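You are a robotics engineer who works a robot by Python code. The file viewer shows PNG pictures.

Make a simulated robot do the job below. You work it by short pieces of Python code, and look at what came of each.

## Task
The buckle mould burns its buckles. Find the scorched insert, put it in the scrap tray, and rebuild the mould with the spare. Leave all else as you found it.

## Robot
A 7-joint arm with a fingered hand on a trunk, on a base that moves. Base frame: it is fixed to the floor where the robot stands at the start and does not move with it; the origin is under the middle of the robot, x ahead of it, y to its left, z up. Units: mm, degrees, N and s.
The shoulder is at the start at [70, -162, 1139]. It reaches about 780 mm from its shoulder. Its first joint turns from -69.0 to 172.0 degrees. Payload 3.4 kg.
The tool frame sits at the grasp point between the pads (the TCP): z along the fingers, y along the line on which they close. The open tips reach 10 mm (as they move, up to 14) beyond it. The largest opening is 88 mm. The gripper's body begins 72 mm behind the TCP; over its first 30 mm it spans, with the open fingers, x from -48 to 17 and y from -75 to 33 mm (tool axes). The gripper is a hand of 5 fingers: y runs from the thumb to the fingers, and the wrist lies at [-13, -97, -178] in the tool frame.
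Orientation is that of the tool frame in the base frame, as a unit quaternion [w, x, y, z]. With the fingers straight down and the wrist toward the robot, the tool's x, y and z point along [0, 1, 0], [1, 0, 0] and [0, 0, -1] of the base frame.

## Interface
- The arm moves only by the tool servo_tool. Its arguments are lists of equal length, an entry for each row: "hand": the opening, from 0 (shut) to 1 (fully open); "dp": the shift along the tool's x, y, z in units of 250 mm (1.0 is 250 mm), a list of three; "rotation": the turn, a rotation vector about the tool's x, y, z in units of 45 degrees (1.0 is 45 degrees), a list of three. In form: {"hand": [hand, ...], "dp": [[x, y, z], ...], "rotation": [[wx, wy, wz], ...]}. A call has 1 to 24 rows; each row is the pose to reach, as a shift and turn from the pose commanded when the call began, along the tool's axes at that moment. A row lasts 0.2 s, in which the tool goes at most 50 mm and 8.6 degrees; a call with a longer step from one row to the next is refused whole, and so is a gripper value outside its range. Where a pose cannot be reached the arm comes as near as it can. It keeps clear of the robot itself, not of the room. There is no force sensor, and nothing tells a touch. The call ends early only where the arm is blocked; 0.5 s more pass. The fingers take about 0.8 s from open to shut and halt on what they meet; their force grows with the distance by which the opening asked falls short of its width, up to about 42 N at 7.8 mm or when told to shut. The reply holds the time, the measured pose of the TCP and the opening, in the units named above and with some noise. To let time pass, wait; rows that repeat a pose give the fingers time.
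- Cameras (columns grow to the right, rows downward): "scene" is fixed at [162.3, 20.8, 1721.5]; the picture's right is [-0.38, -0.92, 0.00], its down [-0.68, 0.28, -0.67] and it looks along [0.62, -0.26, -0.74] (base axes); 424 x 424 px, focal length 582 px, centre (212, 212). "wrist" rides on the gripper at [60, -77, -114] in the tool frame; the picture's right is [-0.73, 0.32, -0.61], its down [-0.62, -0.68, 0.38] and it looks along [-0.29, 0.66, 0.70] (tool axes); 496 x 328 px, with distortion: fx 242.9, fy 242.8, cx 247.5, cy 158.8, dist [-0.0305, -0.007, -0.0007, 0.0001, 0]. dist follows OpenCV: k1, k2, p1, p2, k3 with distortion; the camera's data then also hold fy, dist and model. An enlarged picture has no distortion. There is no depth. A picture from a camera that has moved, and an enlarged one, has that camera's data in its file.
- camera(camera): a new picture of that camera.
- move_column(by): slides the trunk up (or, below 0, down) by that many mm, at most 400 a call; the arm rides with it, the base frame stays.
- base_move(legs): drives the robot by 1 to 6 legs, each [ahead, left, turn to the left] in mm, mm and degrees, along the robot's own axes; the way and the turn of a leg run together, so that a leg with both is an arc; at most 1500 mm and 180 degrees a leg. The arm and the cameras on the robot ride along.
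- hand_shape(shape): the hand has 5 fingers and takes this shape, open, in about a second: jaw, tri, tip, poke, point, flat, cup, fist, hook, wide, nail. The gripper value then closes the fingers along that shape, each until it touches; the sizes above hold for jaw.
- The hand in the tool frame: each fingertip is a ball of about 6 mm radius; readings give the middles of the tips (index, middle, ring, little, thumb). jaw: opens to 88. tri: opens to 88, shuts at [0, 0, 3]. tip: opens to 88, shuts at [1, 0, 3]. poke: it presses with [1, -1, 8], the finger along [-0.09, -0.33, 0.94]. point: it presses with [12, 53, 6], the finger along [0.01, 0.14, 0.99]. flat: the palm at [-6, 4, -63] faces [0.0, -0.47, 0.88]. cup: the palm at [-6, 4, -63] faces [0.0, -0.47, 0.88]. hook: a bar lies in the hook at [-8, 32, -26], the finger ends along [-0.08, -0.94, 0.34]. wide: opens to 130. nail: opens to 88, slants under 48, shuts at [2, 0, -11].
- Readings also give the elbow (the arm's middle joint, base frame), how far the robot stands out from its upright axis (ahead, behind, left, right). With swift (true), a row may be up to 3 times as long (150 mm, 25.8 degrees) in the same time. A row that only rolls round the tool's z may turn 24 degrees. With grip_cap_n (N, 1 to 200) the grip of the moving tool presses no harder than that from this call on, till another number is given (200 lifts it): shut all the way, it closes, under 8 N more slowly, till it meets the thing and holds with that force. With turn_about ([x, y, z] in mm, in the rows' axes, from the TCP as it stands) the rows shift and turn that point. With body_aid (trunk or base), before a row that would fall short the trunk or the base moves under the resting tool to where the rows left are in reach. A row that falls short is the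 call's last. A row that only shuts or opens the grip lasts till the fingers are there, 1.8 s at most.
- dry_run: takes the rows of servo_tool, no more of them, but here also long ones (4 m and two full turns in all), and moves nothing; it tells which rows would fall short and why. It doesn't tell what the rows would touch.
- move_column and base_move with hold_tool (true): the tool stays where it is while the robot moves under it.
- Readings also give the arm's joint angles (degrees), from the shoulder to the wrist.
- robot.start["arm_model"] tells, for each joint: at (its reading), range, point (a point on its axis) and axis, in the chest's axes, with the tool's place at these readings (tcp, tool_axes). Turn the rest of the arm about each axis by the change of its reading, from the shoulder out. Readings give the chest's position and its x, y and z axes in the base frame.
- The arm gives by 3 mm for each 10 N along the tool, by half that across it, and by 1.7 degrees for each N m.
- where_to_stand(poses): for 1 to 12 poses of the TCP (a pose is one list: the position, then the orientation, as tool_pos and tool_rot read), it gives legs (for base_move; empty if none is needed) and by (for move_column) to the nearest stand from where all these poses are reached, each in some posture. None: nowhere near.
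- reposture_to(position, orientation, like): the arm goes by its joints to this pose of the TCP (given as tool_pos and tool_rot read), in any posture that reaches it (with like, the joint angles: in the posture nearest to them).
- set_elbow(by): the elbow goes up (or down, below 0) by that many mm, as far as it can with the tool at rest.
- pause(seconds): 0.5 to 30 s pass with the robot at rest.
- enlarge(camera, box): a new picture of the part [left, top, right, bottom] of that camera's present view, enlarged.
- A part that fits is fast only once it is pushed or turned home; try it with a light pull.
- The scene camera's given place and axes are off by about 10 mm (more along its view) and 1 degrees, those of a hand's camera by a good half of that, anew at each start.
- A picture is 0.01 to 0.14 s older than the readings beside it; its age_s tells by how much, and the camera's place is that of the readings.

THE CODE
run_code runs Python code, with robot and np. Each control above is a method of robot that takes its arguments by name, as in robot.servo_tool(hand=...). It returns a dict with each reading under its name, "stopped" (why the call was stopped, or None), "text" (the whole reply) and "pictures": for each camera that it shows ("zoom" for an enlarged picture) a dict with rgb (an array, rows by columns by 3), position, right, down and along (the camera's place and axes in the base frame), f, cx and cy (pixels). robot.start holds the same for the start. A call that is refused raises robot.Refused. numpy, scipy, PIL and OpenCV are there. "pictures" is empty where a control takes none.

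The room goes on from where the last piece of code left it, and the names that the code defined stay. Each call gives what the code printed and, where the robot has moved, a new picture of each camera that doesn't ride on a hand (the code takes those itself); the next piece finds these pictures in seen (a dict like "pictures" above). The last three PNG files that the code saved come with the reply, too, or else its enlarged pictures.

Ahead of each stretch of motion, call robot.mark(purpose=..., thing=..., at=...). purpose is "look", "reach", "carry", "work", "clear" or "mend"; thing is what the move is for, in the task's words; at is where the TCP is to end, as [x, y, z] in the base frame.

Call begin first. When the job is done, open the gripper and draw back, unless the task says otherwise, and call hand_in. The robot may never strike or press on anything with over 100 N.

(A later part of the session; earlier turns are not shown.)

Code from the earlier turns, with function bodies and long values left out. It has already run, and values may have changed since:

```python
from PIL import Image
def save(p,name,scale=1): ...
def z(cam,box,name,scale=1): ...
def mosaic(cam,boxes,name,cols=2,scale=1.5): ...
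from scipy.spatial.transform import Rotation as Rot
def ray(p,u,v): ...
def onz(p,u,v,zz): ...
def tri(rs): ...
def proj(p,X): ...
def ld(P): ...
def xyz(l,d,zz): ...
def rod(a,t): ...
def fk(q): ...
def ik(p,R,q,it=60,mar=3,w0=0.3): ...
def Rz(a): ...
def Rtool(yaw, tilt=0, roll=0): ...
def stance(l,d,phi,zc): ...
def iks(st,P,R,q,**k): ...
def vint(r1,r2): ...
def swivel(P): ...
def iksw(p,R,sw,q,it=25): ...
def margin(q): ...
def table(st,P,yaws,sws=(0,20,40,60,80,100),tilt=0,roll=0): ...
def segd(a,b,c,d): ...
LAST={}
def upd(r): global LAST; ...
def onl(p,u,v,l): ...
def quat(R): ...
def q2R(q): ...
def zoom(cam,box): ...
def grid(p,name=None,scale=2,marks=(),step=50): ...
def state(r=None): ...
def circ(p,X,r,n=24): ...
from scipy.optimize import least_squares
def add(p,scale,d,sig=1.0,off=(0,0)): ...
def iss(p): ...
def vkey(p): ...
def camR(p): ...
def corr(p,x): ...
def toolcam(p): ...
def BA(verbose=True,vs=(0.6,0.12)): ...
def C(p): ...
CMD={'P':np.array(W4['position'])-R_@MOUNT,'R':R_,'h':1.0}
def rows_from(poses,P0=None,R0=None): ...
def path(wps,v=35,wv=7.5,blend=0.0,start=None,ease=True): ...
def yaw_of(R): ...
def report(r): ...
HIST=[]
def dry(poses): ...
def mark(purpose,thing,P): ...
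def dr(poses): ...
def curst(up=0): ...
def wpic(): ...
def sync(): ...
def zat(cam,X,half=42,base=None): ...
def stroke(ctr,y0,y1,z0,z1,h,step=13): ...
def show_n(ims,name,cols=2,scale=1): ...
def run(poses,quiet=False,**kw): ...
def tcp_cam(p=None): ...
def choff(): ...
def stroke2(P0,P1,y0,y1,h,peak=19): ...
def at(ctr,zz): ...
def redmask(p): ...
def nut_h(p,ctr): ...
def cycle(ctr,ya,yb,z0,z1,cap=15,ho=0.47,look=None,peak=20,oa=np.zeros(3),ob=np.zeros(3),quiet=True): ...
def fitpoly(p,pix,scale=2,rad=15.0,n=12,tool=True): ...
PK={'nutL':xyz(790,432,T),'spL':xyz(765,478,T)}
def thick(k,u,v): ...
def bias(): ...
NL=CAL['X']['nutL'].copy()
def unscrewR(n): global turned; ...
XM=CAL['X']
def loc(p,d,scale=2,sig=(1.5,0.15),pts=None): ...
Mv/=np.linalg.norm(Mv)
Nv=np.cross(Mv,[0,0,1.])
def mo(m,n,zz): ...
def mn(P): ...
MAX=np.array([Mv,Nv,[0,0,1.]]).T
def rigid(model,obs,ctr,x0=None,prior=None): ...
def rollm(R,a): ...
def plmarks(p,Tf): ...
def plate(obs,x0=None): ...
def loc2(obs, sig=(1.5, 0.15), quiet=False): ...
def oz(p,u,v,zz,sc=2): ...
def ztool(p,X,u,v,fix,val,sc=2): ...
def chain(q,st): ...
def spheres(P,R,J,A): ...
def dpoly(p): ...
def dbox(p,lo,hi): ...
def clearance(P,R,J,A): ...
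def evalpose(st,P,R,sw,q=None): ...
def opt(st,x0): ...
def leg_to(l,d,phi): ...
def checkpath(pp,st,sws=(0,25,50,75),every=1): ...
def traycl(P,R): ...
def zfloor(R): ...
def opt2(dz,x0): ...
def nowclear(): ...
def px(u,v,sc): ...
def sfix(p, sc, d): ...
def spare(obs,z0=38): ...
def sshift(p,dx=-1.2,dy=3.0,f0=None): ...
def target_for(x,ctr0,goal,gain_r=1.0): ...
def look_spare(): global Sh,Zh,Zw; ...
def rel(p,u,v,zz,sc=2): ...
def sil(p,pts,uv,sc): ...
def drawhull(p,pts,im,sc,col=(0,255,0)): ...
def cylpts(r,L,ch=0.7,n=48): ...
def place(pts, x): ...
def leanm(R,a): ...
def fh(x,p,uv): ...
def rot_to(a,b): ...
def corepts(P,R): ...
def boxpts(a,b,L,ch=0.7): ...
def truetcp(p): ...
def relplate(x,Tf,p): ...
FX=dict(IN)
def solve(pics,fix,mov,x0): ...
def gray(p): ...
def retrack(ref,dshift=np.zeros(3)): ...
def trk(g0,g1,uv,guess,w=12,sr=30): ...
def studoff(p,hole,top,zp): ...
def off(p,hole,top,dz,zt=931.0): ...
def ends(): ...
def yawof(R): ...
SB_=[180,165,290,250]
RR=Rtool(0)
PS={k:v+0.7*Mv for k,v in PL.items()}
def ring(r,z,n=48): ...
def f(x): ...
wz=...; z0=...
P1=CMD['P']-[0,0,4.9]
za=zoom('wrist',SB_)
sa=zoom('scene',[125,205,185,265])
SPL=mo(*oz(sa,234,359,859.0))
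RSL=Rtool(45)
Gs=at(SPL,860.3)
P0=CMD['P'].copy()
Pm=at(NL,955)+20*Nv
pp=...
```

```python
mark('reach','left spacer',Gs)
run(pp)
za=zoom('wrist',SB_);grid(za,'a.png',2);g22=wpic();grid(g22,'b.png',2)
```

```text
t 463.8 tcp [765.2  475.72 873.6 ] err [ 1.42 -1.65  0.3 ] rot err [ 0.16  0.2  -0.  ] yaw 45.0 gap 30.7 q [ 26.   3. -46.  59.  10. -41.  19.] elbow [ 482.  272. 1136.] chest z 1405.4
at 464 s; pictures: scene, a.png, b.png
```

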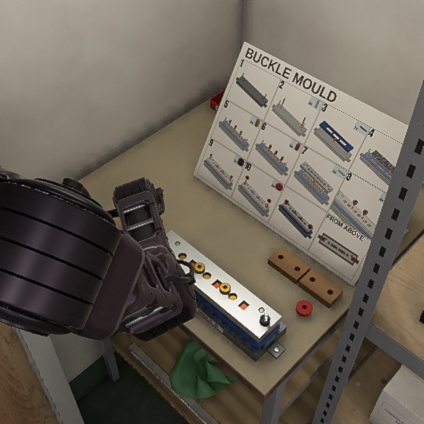

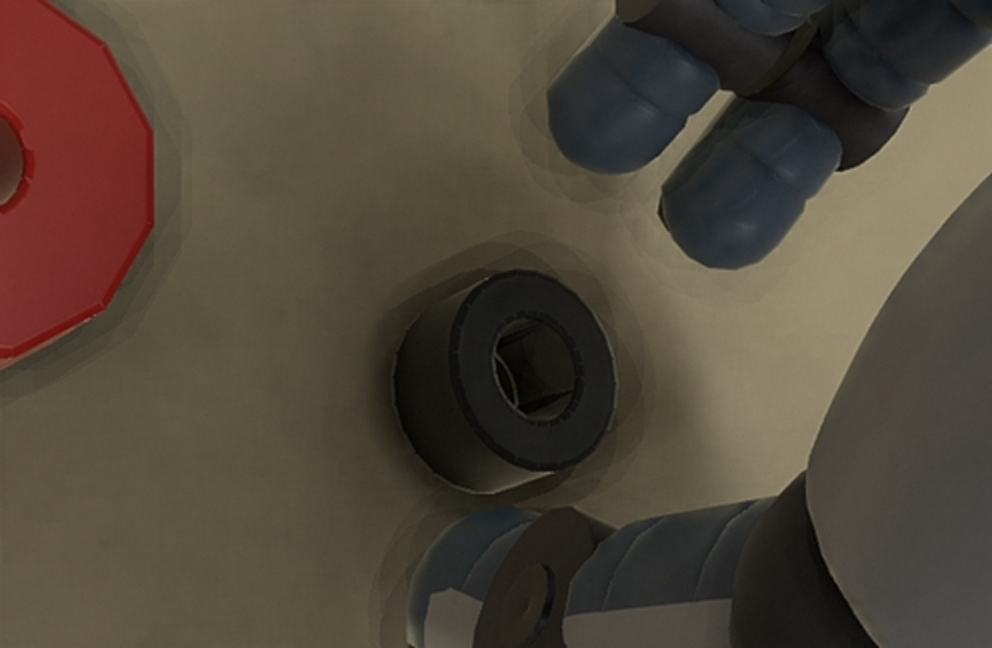

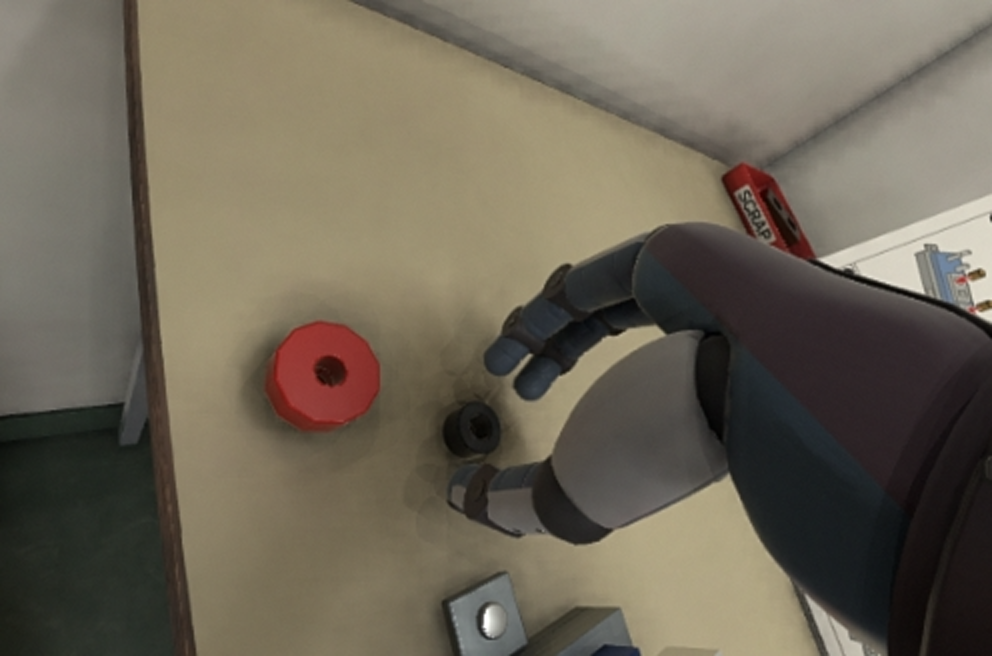

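```python
Pt,Rt=truetcp(za)
for zz in(859,858,857): print(zz,Rt.T@(onz(C(za),*px(536,368,2),zz)-Pt))
w_=[(520,269),(565,285),(600,325),(619,385),(605,435),(570,465),(490,494),(440,480),(405,435),(392,385),(400,345),(420,315),(470,285)]
s=least_squares(lambda x:sil(C(za),cylpts(8.9,10.4,0.4)+Pt+Rt@x-[0,0,10.4],w_,2),[0,0,14]);print('top in tool',s.x,np.abs(s.fun).max())
e=Rt.T@(onz(C(za),*px(536,368,2),Pt[2]-14.3)-Pt);print(e)
assert np.linalg.norm(e[:2])<4
G=at(CMD['P']+CMD['R']@np.array([e[0],e[1]+0.3,0])*0.8,860.0)
mark('reach','left spacer',G)
run(path([(G,RSL,0.33)],v=6))
zb=zoom('wrist',SB_);grid(zb,'a.png',2)
```

```text
859 [-0.36  1.39 13.21]
858 [-0.86  2.02 14.21]
857 [-1.36  2.65 15.2 ]
top in tool [-0.23  1.2  12.44] 1.0910297173296613
[-0.91  2.08 14.3 ]
t 464.9 tcp [764.57 478.94 860.7 ] err [-0.04 -0.29  0.7 ] rot err [0.13 0.09 0.16] yaw 45.2 gap 28.5 q [ 27.   1. -46.  53.  10. -37.  18.] elbow [ 490.  274. 1140.] chest z 1405.4
at 465 s; pictures: scene, a.png
```

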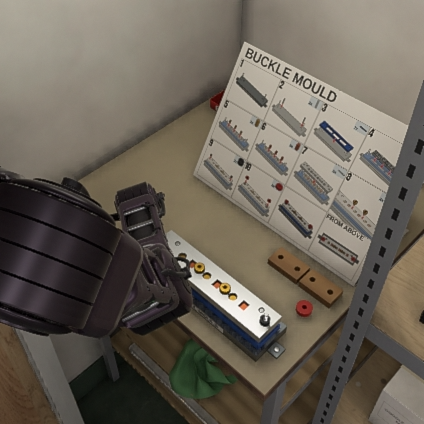

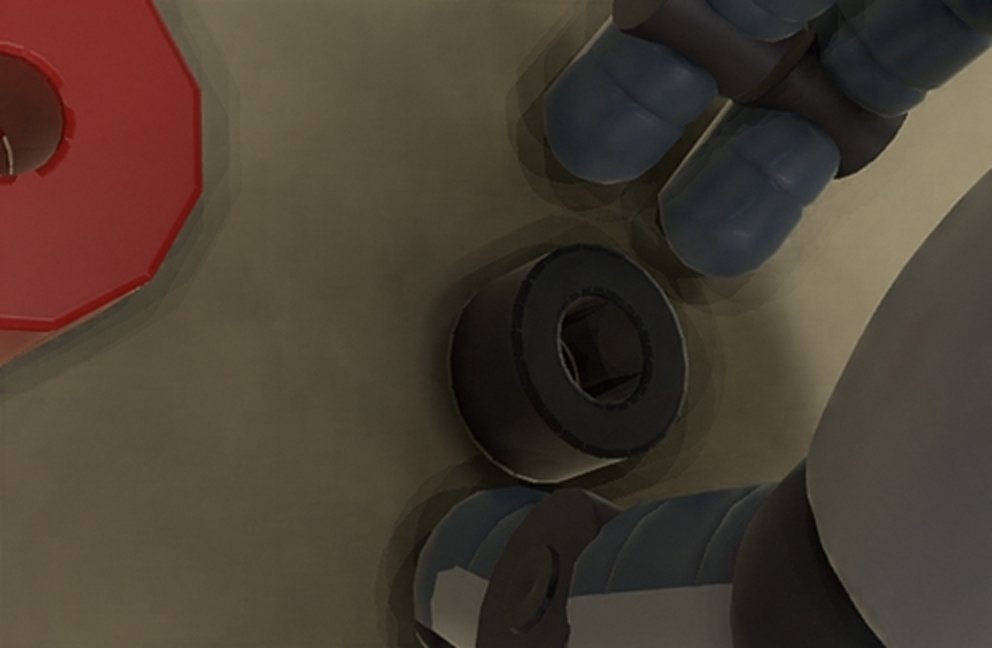

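```python
e=Rt.T@(onz(C(zb),*px(603,348,2),truetcp(zb)[0][2]-0.8)-truetcp(zb)[0]);print(e)
run([(G,RSL,0.0)],grip_cap_n=9,quiet=True);print(LAST['fingertips'],LAST['finger_gap'])
assert 5<LAST['finger_gap']<19
Pa=at(NL,945.5)-RSL@np.array([0,-0.5,0])+0.6*Mv
mark('carry','left spacer',Pa)
pp=path([(G+[0,0,60],RSL,0,28),(at(G+0.3*(Pa-G),957),RSL,0),(at(G+0.9*(Pa-G),956),RSL,0),(Pa+[0,0,5],RSL,0,15),(Pa,RSL,0,4)],v=32,blend=0.4)
assert 'every' in dr(pp)
run(pp)
za=zoom('wrist',SB_);g23=wpic();sa=zoom('scene',[148,217,183,252]);print(LAST['fingertips'])
grid(za,'a.png',2);grid(g23,'b.png',2);grid(sa,'c.png',2)
```

```text
[ 0.89 -1.06  0.8 ]
[[7.4, 12.7, 3.4], [-6.5, 11.4, 3.3], [-20.8, -5.7, -50.0], [-30.3, -6.2, -55.2], [-0.9, -10.9, 2.0]] 11.4
t 468.6 tcp [678.32 463.73 947.1 ] err [-0.74 -0.3   1.6 ] rot err [ 0.02  0.11 -0.  ] yaw 45.0 gap 10.1 q [ 18.  21. -42.  94.  16. -59.  20.] elbow [ 375.  266. 1129.] chest z 1405.8
[[8.0, 12.2, 2.7], [-6.5, 11.4, 3.3], [-20.5, -4.0, -54.7], [-31.0, -5.0, -58.9], [0.3, -11.0, 1.9]]
at 469 s; pictures: scene, a.png, b.png, c.png
```

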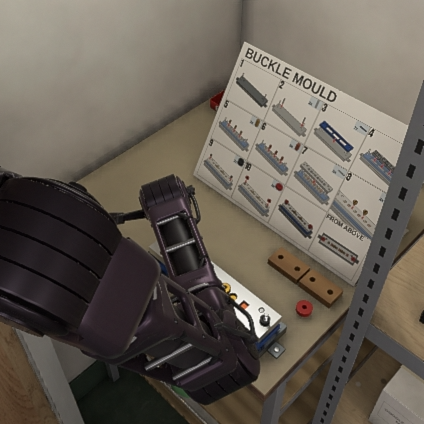

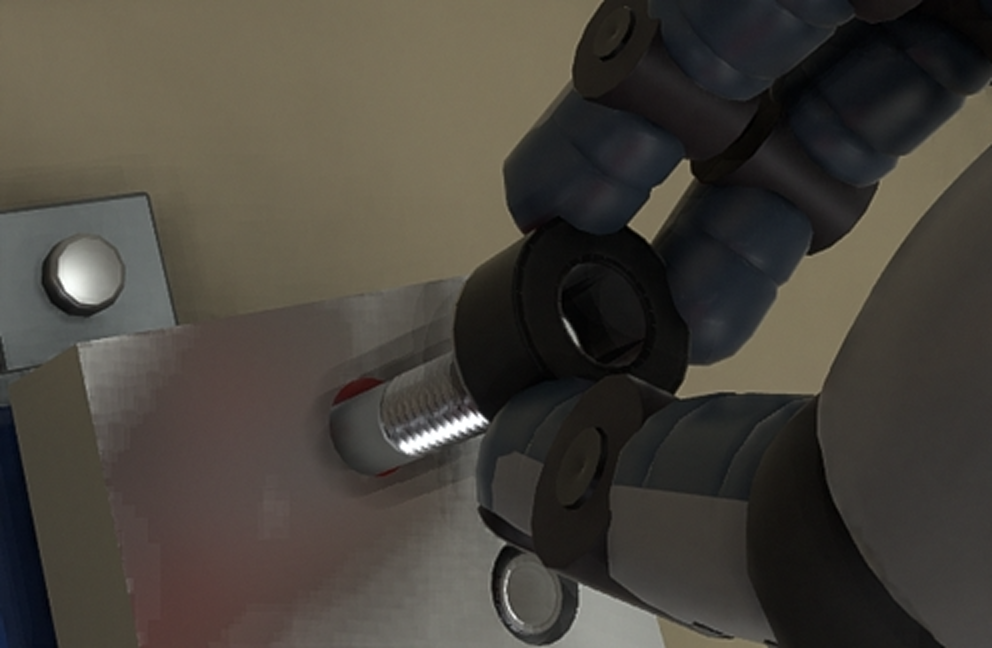

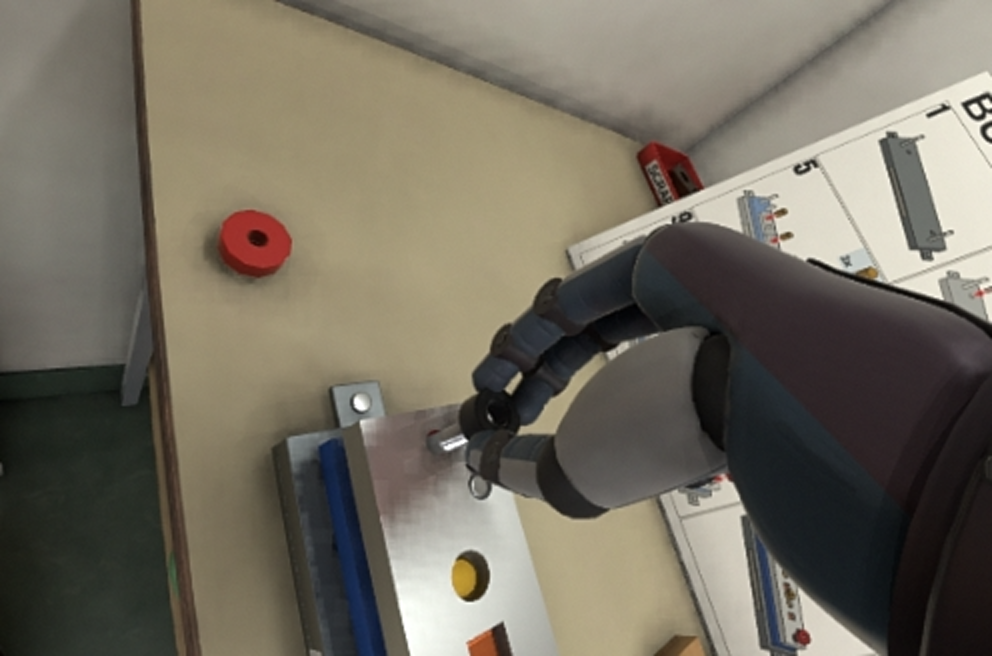

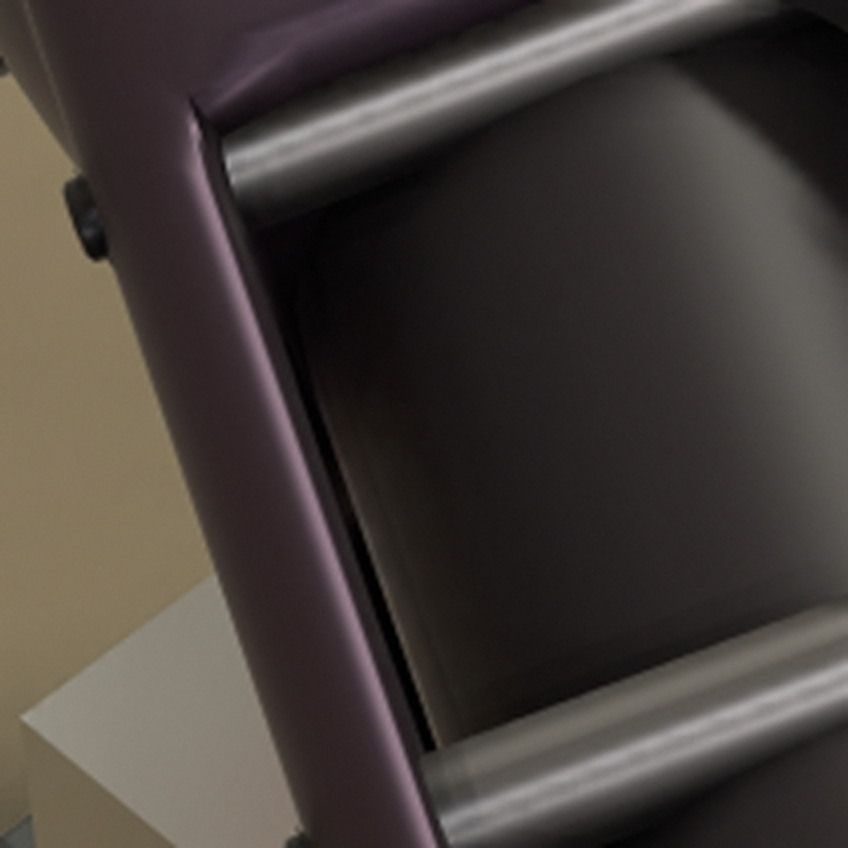

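```python
Pt,Rt=loc2([(za,2,[(PS['plFL'],77,344),(PS['dowL'],534,594),(PS['hL'],369,426)]),(g23,2,[(XM['baFL'],286,438),(PS['rh1'],470,575),(PS['s1BL'],503,622),(PS['s1FL'],468,641)])])
st_uv=[(390,379),(420,366),(450,352),(410,456),(450,443),(484,429)]
s=least_squares(lambda x:np.r_[sil(C(za),place(cylpts(x[2],30,0),[x[0],x[1],903,0,0,0]),st_uv,2),(x[:2]-[121.1,0])*1.0],[121.1,0,4.2]);print('stud',s.x,s.fun.round(1))
w_=[(560,217),(530,232),(485,262),(462,295),(453,330),(458,375),(480,412),(688,335),(688,365),(678,392)]
top_=[(525,250),(515,290),(520,335),(540,372)];hole_=[(590,258),(563,275),(557,310),(570,345),(600,368),(630,368),(650,340),(648,305),(625,270)]
def f(x):
    X=np.r_[x[:5],0];b=place(cylpts(8.9,10.4,0.4),X)
    return np.r_[sil(C(za),b,w_,2),sil(C(za),place(ring(8.7,10.2),X),top_,2),sil(C(za),place(ring(x[5],10.4),X),hole_,2),(x[2]-z0)*wz,(x[5]-4.8)*3]
for z0,wz in((935,0.01),(Pt[2]-10.6,30),(Pt[2]-12.6,30),(Pt[2]-11.6,30)):
    s=least_squares(f,[121,0,935,0,0,4.8]);print(s.x,round(s.cost,1),Rt.T@(mo(*s.x[:3])-Pt))
xs=s.x.copy();bT=Rt.T@(mo(*xs[:3])-Pt)
ia=grid(za,None,2);drawhull(C(za),place(cylpts(8.9,10.4,0.4),np.r_[xs[:5],0]),ia,2);drawhull(C(za),place(cylpts(4.0,24.7,1.2),[121.1,0,906.7,0,0,0]),ia,2,(255,0,255));Image.fromarray(ia).save('a.png')
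```

```text
loc: shift [-0.69 -0.44 -0.94] rot [ 0.07 -0.03 -0.15] res 2.3 tcp(mn) [120.23   0.07 945.34] bias(mn) [-1.81 -0.28 -0.16] rot err [-0.01  0.22  0.27]
stud [121.41  -0.04   3.73] [ 0.1 -0.1  0.1 -0.7  0.5  0.2  0.3 -0. ]
[122.12   0.07 934.7    3.06   3.25   4.79] 3.4 [ 1.29  1.33 10.65]
[122.11   0.03 934.74   3.06   3.26   4.79] 3.4 [ 1.31  1.3  10.61]
[122.43   1.71 932.74   3.23   3.04   4.86] 8.1 [ 0.31  2.69 12.6 ]
[122.27   0.87 933.74   3.15   3.15   4.82] 4.5 [ 0.81  1.99 11.61]
at 469 s; pictures: a.png
```

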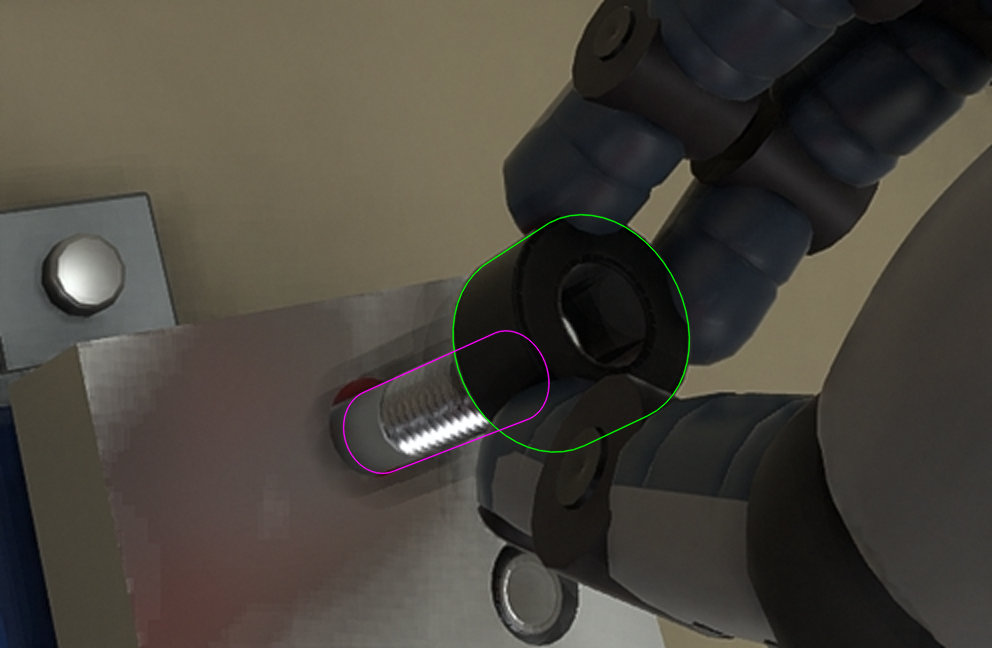

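```python
s=least_squares(lambda x:np.r_[sil(C(za),place(cylpts(3.75,30,0),[x[0],x[1],903,0,0,0]),st_uv,2),sil(C(za),place(cylpts(4.1,8,0),[x[0],x[1],906.7,0,0,0]),[(331,425),(336,450),(352,468),(333,408)],2)],[121.1,0]);print('stud',s.x,s.fun.round(1))
STL=mo(s.x[0],s.x[1]+0.15,932.2)
Q=(MAX@Rot.from_rotvec([2.7,2.7,0],degrees=True).as_matrix()@MAX.T).T
bT=np.array([1.05,1.65,11.1]);RS=Q@CMD['R'];RSt=Q@Rt
P1=CMD['P']+(STL-RSt@bT-Pt);print(mn(P1)-mn(CMD['P']));assert np.linalg.norm(P1-CMD['P'])<5
mark('carry','left spacer',P1-[0,0,25])
run(path([(P1,RS,0,1.5),(P1-[0,0,4],RS,0,2),(P1-[0,0,13],RS,0,4)],wv=3))
za=zoom('wrist',SB_);zb=zoom('wrist',[228,188,272,217]);g24=wpic();grid(za,'a.png',2);grid(zb,'c.png',2);print(LAST['fingertips'])
```

```text
stud [121.37  -0.51] [-0.2 -0.5 -0.3 -0.7  0.5  0.1 -0.1 -0.2 -0.4  1. ]
[-1.34 -0.3  -2.14]
t 470.4 tcp [678.31 462.75 932.4 ] err [ 0.58 -0.97  2.04] rot err [ 0.23  0.21 -0.1 ] yaw 44.9 gap 10.1 q [ 18.  21. -42.  91.  20. -54.  18.] elbow [ 375.  269. 1129.] chest z 1405.2
[[8.0, 12.2, 2.7], [-6.5, 11.4, 3.3], [-21.8, -4.8, -55.2], [-31.8, -4.0, -58.9], [0.3, -11.0, 1.9]]
at 470 s; pictures: scene, a.png, c.png
```

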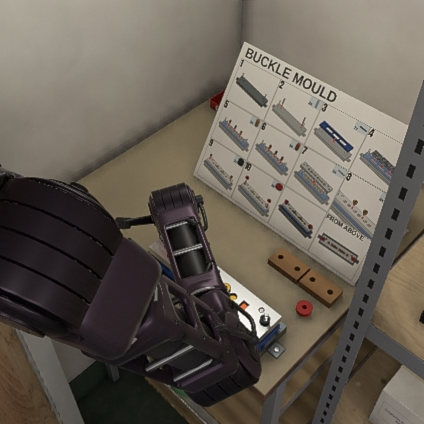

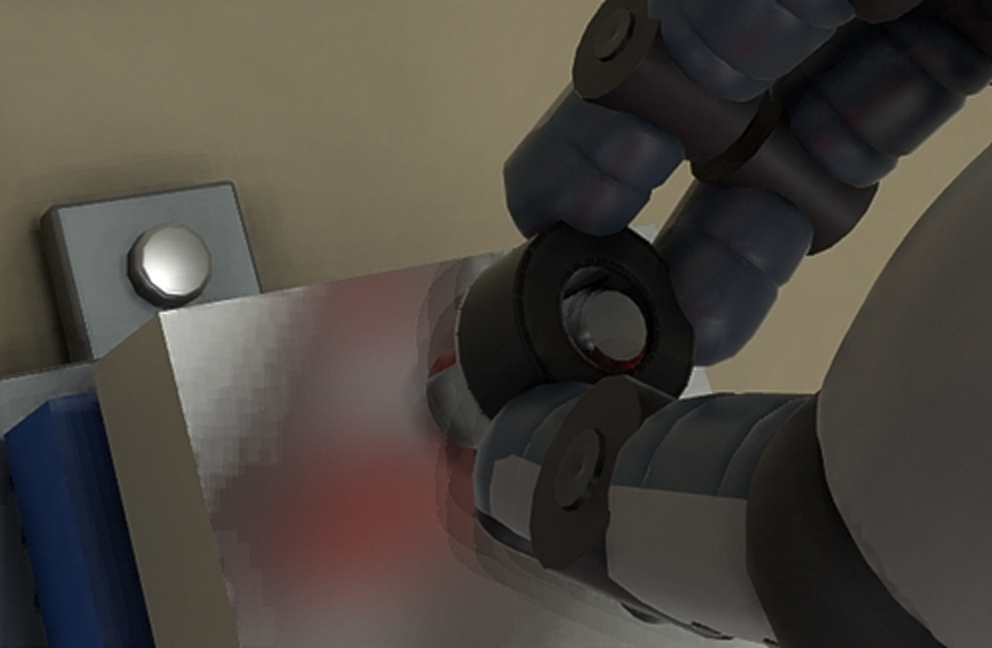

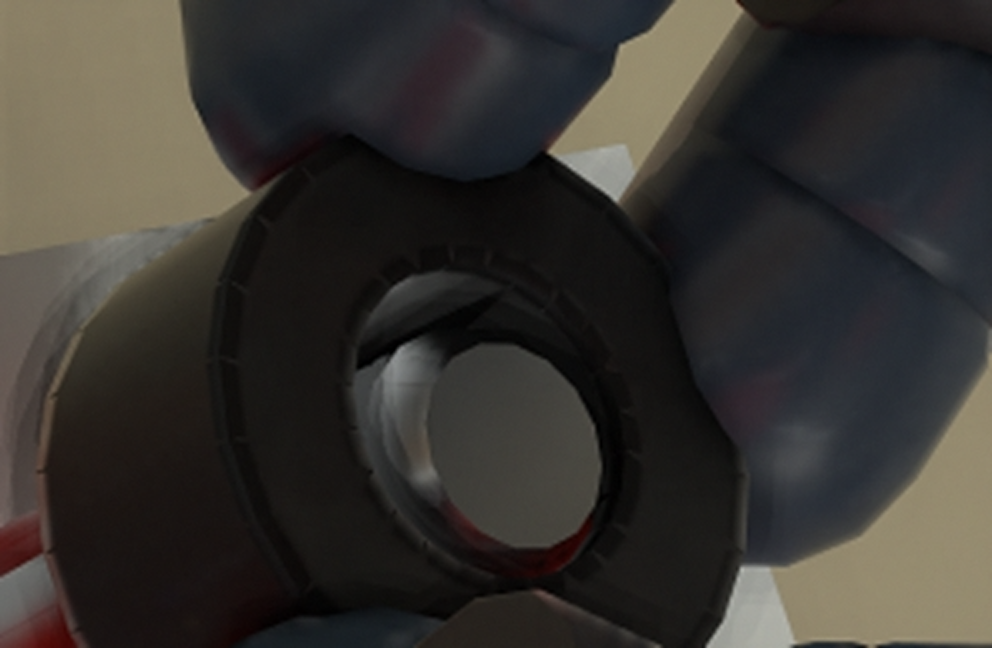

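```python
for dz in(-1,-0.5,0,0.5,1): print(dz,off(zb,(488,417),(514,446),dz,931.4))
o=off(zb,(488,417),(514,446),0.2,931.4);assert np.linalg.norm(o)<2
P1=CMD['P']+0.85*(o[0]*Mv+o[1]*Nv)
run(path([(P1-[0,0,2],RS,0,2),(P1-[0,0,9.5],RS,0,2.5)]))
za=zoom('wrist',SB_);zb=zoom('wrist',[228,188,272,217]);grid(za,'a.png',2);grid(zb,'c.png',2);print(LAST['fingertips'])
```

```text
-1 [-0.77  1.36]
-0.5 [-0.86  0.96]
0 [-0.94  0.56]
0.5 [-1.03  0.16]
1 [-1.11 -0.24]
t 471.9 tcp [677.3  463.07 922.  ] err [ 0.4  -0.98  1.14] rot err [ 0.23  0.21 -0.1 ] yaw 44.9 gap 10.1 q [ 18.  21. -42.  89.  20. -52.  17.] elbow [ 375.  266. 1130.] chest z 1405.2
[[8.0, 12.2, 2.7], [-6.9, 10.2, 3.5], [-21.8, -4.8, -55.2], [-31.8, -4.0, -58.9], [0.3, -11.0, 1.9]]
at 472 s; pictures: scene, a.png, c.png
```

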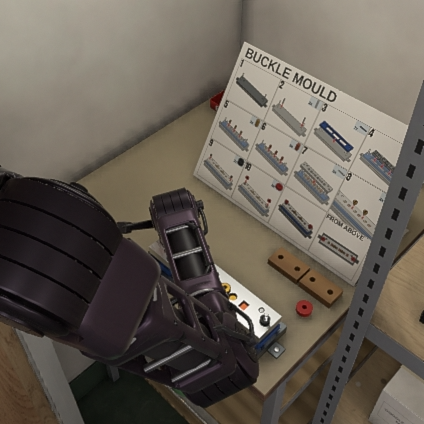

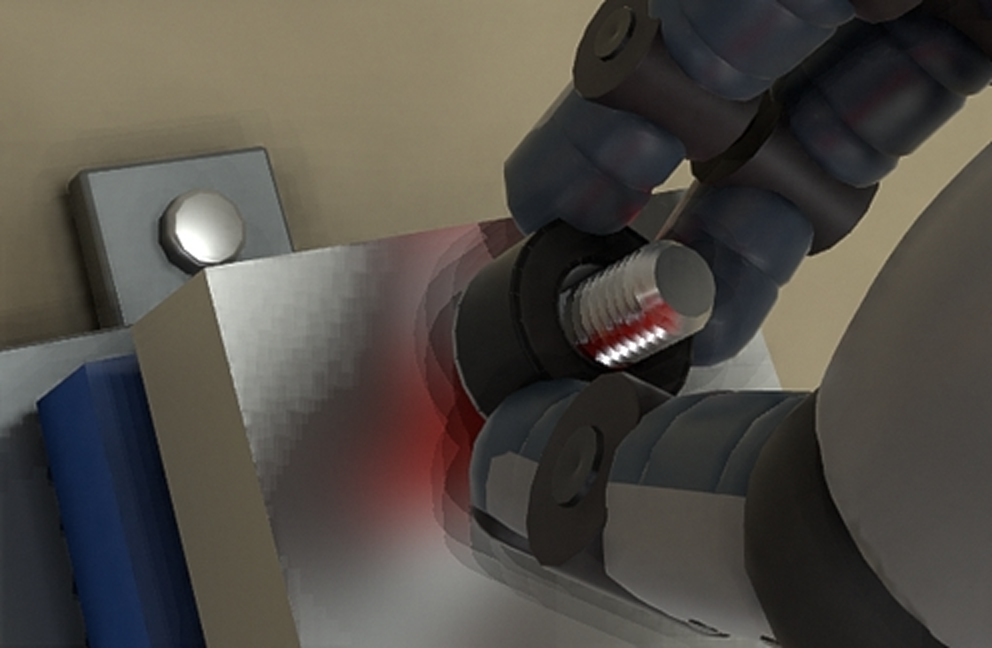

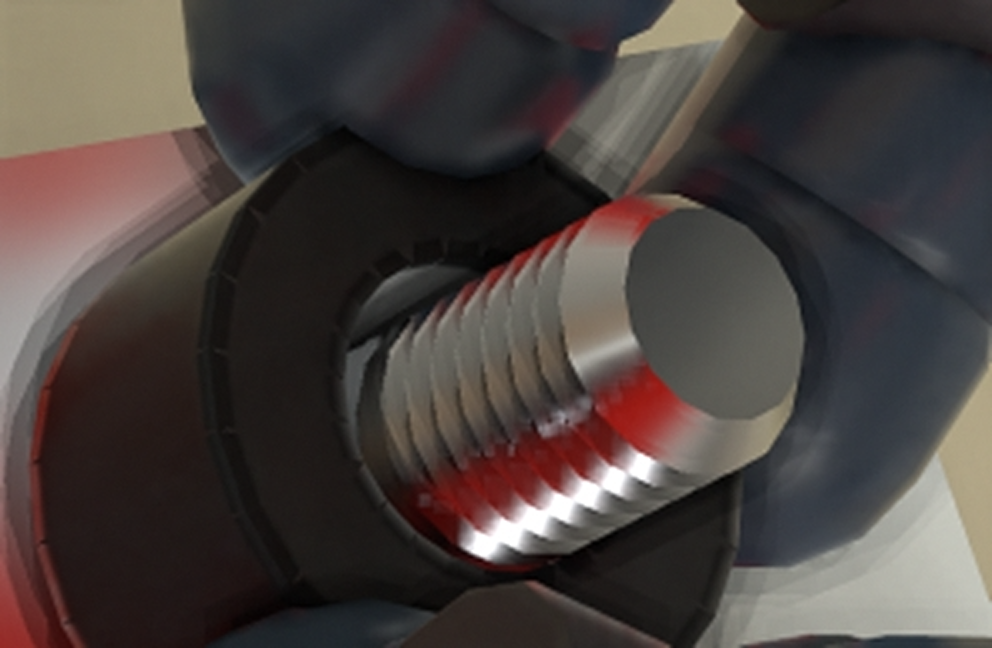

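```python
P1=CMD['P']-[0,0,3.6]-0.2*Mv
mark('carry','left spacer',P1)
run(path([(P1,RS,0)],v=2.5),quiet=True)
mark('clear','left spacer',P1+[0,0,35])
run([(P1,RS,0.38)])
za=zoom('wrist',SB_);grid(za,'a.png',2)
NUTL=onz(C(g23),*px(258,238,2),861.6);print(ld(NUTL),ld(onz(C(g22),*px(331,371,2),861.6)),ld(PK['nutL']))
RN=Rtool(65);Gn=at(PK['nutL'],860.6);P0=CMD['P'].copy()
pp=path([(P0+[0,0,30],RS,0.38,18),(at(P0+0.3*(Gn-P0),950),Rtool(50),0.45),(Gn+[0,0,60],RN,0.47),(Gn+[0,0,30],RN,0.47),(Gn+[0,0,15],RN,0.47,12)],v=40,blend=0.6)
print(len(pp),dr(pp+[(Gn,RN,0.47)]));checkpath(pp,curst(),sws=(25,50),every=2)
for y in (120,128,134):
    q=[(at(NL,950),Rtool(a),0.4) for a in np.linspace(45,y,8)]+[(at(NL,930),Rtool(a),0.4) for a in np.linspace(y,-6,14)]
    print(y,dr(q));checkpath(q,curst(),sws=(25,50,75),every=1)
for c,r in HIST:
    if 60<r['t']<100: print(r['t'],'yaw %.0f'%yawof(c['R']),ld(c['P']).round(1),round(c['h'],2),ld(np.array(r['tool_pos'])).round(1),np.round(r['joint angles']),ld(np.array(r['elbow'])).round())
```

```text
t 474.3 tcp [676.94 462.38 917.6 ] err [ 0.25 -1.67  0.34] rot err [ 0.23  0.21 -0.1 ] yaw 44.9 gap 32.8 q [ 17.  21. -42.  88.  20. -51.  17.] elbow [ 375.  262. 1131.] chest z 1404.1
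[789.09 428.83 861.6 ] [789.01 431.64 861.6 ] [788.69 430.67 861.62]
9 every row is in reach
 sw 25 (np.float64(1.3), ('hand', 'mould'), 0) joint margin 20
 sw 50 (np.float64(1.3), ('hand', 'mould'), 0) joint margin 27
120 every row is in reach
 sw 25 (np.float64(9.0), ('hand', 'mould'), 19) joint margin -4
 sw 50 (np.float64(9.0), ('hand', 'mould'), 19) joint margin -4
 sw 75 (np.float64(9.0), ('hand', 'mould'), 19) joint margin -2
128 every row is in reach
 sw 25 (np.float64(9.0), ('hand', 'mould'), 8) joint margin -8
 sw 50 (np.float64(9.0), ('hand', 'mould'), 8) joint margin -4
 sw 75 (np.float64(9.0), ('hand', 'mould'), 8) joint margin -2
134 every row is in reach
 sw 25 (np.float64(9.0), ('hand', 'mould'), 8) joint margin -10
 sw 50 (np.float64(9.0), ('hand', 'mould'), 8) joint margin -4
 sw 75 (np.float64(9.0), ('hand', 'mould'), 8) joint margin -2
62.5 yaw 134 [678.3 463.  935.4] 0.0 [679.3 465.6 934.6] [  52.   11.  -75.   42.   99.  -69. -100.] [ 456.  365. 1226.]
67.3 yaw -4 [677.5 462.1 932.3] 0.0 [677.3 462.6 933.5] [ 19.   3. -45.  83. -19. -79.  68.] [ 447.  234. 1122.]
69.9 yaw 134 [678.5 463.1 935.8] 0.0 [681.2 465.7 934.3] [  52.   11.  -72.   42.   97.  -69. -100.] [ 455.  362. 1226.]
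74.9 yaw -4 [677.6 462.2 932.8] 0.0 [677.9 462.1 933.8] [ 19.   4. -46.  83. -18. -79.  68.] [ 442.  236. 1120.]
77.5 yaw 134 [678.6 463.7 936.3] 0.0 [681.4 464.6 934.3] [  52.   10.  -73.   42.   97.  -70. -100.] [ 455.  367. 1228.]
82.7 yaw -4 [678.  461.6 933.3] 0.0 [678.1 463.1 933.5] [ 20.   4. -47.  83. -17. -79.  69.] [ 440.  237. 1122.]
85.2 yaw 134 [678.8 463.2 936.8] 0.0 [679.3 465.  936.2] [ 52.  11. -72.  43.  97. -69. -99.] [ 450.  367. 1224.]
90.0 yaw -4 [678.1 461.9 933.7] 0.0 [676.6 462.4 934.2] [ 19.   4. -46.  83. -18. -79.  68.] [ 442.  236. 1121.]
92.6 yaw 134 [677.4 461.8 937.7] 0.0 [679.5 464.1 936.7] [ 52.  12. -73.  44.  98. -69. -99.] [ 449.  364. 1223.]
97.6 yaw -4 [677.5 461.8 934.2] 0.0 [677.  461.3 934.8] [ 19.   4. -46.  83. -18. -79.  68.] [ 443.  232. 1121.]
at 474 s; pictures: scene, a.png
```

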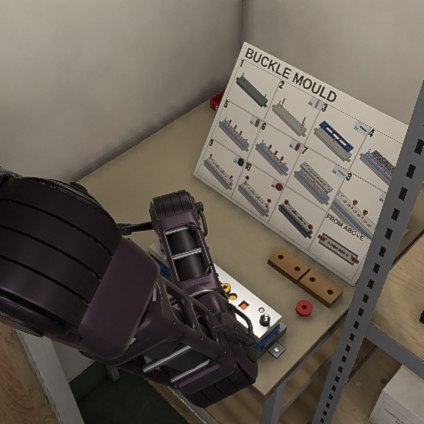

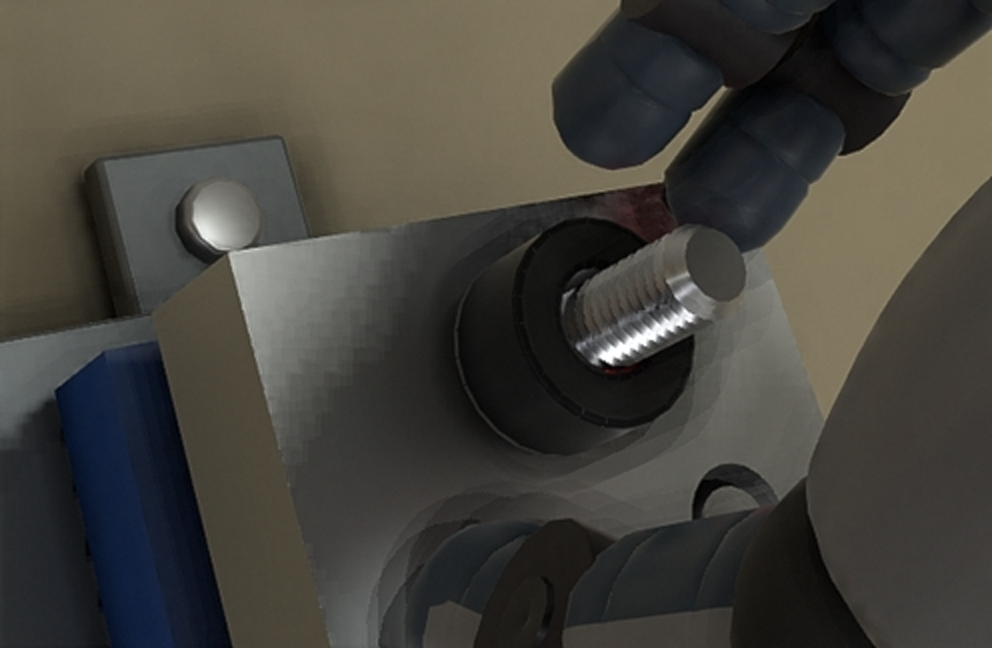

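```python
mark('reach','left thumb nut',Gn)
run(pp)
za=zoom('wrist',SB_);grid(za,'a.png',2);g25=wpic();grid(g25,'b.png',2)
```

```text
t 476.5 tcp [789.37 429.2  875.6 ] err [ 0.68 -1.48  0.  ] rot err [ 0.21 -0.08 -0.18] yaw 64.8 gap 40.0 q [ 28.   4. -54.  62.  26. -40.  -1.] elbow [ 476.  280. 1138.] chest z 1405.0
at 476 s; pictures: scene, a.png, b.png
```

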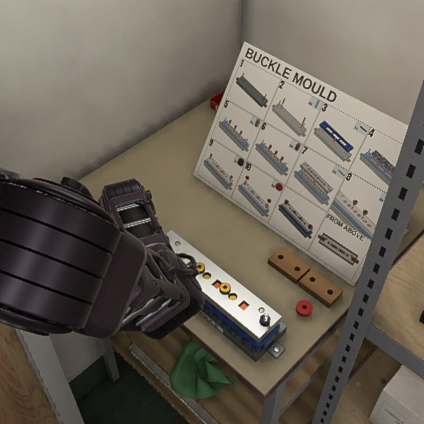

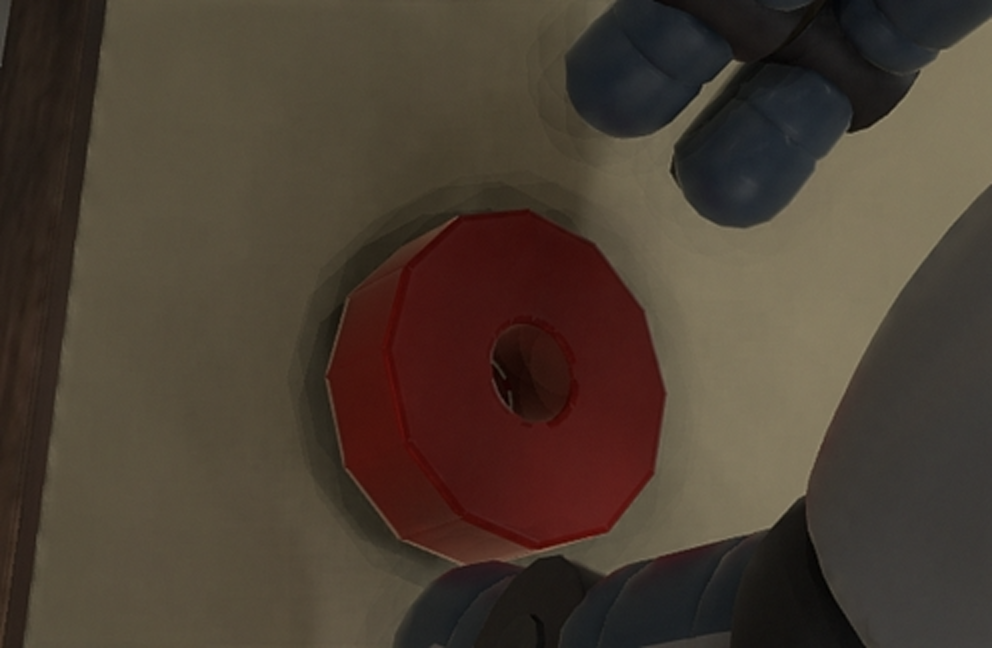

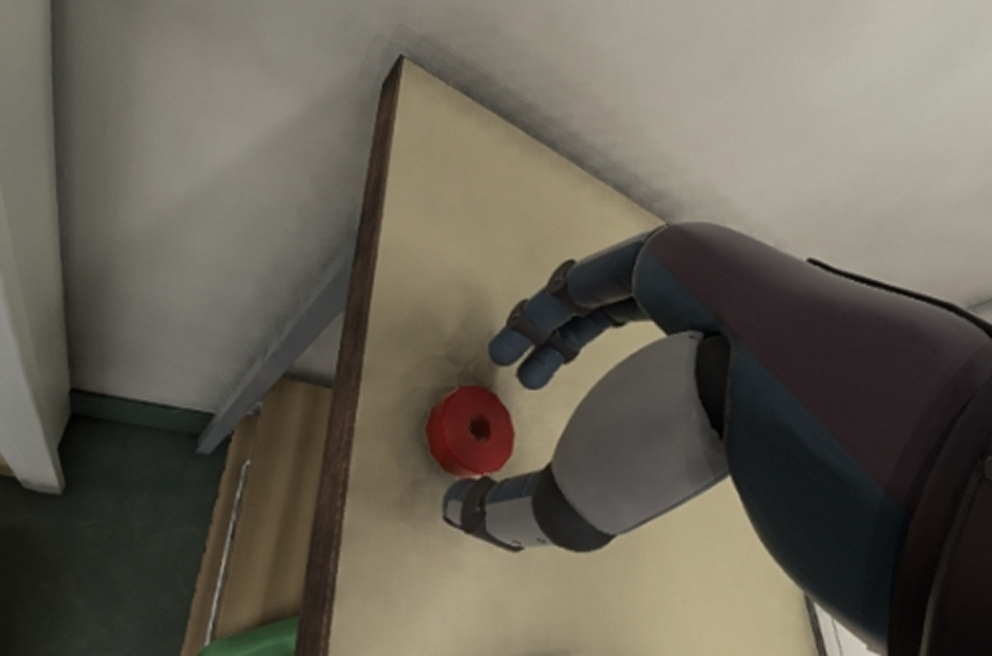

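```python
V=[(459,216),(529,209),(596,243),(644,310),(666,393),(655,471),(610,530),(537,549),(462,515),(409,443),(389,351),(406,267)]
xn,c=fitpoly(za,[(k,*uv) for k,uv in enumerate(V)]);print(xn,c)
Pt,Rt=truetcp(za);print(Pt[2],Rt.T@(onz(C(za),*px(532,372,2),861.6)-Pt))
e=Rt.T@(onz(C(za),*px(532,372,2),861.6)-Pt);assert np.linalg.norm(e[:2])<3
G=at(CMD['P']+CMD['R']@np.array([e[0],e[1]-0.3,0])*0.6,860.4)
mark('reach','left thumb nut',G)
run(path([(G,RN,0.45)],v=6),quiet=True)
zb=zoom('wrist',SB_)
run([(G,RN,0.0)],grip_cap_n=14);print(LAST['fingertips'])
zc=zoom('wrist',SB_);show_n([zb,zc],'a.png',2,1)
```

```text
[ -0.4    1.11  13.46 125.55 128.16 417.93] 4.32860050250452
876.2468807863978 [-0.86  1.72 14.64]
t 478.8 tcp [789.47 430.22 862.1 ] err [ 0.23 -1.28  1.7 ] rot err [ 0.21 -0.08 -0.34] yaw 64.7 gap 21.4 q [ 28.   3. -54.  56.  28. -36.  -3.] elbow [ 488.  283. 1142.] chest z 1404.9
[[8.2, 16.7, 3.7], [-8.2, 16.3, 3.1], [-20.5, -6.5, -47.9], [-30.2, -7.2, -53.2], [0.1, -17.5, 2.2]]
at 479 s; pictures: scene, a.png
```

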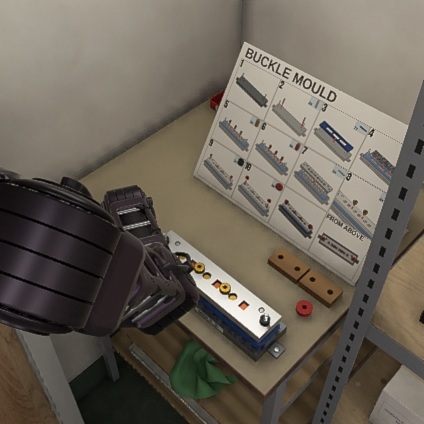

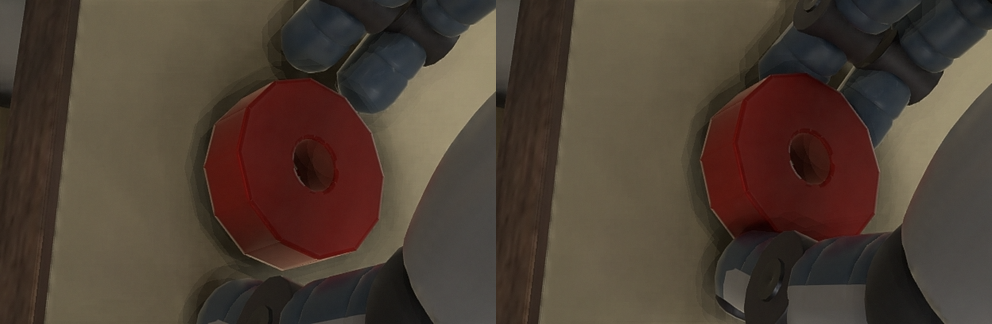

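```python
RA=Rtool(130);Pa=at(NL,948)-RA@np.array([-0.5,1.0,0])
mark('carry','left thumb nut',Pa)
pp=path([(G+[0,0,55],Rtool(75),0,28),(at(G+0.35*(Pa-G),958),Rtool(95),0),(at(G+0.9*(Pa-G),957),Rtool(126),0),(Pa+[0,0,5],RA,0,15),(Pa,RA,0,4)],v=32,wv=8,blend=0.4)
print(dr(pp));assert 'every' in dr(pp)
run(pp)
za=zoom('wrist',SB_);g26=wpic();sa=zoom('scene',[148,217,183,252]);print(LAST['fingertips'])
grid(za,'a.png',2);grid(g26,'b.png',2);grid(sa,'c.png',2)
```

```text
every row is in reach
t 482.1 tcp [677.93 463.13 949.  ] err [ 0.91 -0.81  1.  ] rot err [ 0.25  0.05 -0.11] yaw 129.9 gap 20.3 q [ 45.  20. -60.  59.  86. -72. -88.] elbow [ 425.  369. 1205.] chest z 1404.9
[[7.7, 17.4, 4.3], [-7.1, 15.9, 2.7], [-20.4, -3.7, -54.6], [-31.1, -5.0, -59.1], [0.0, -17.1, 1.7]]
at 482 s; pictures: scene, a.png, b.png, c.png
```

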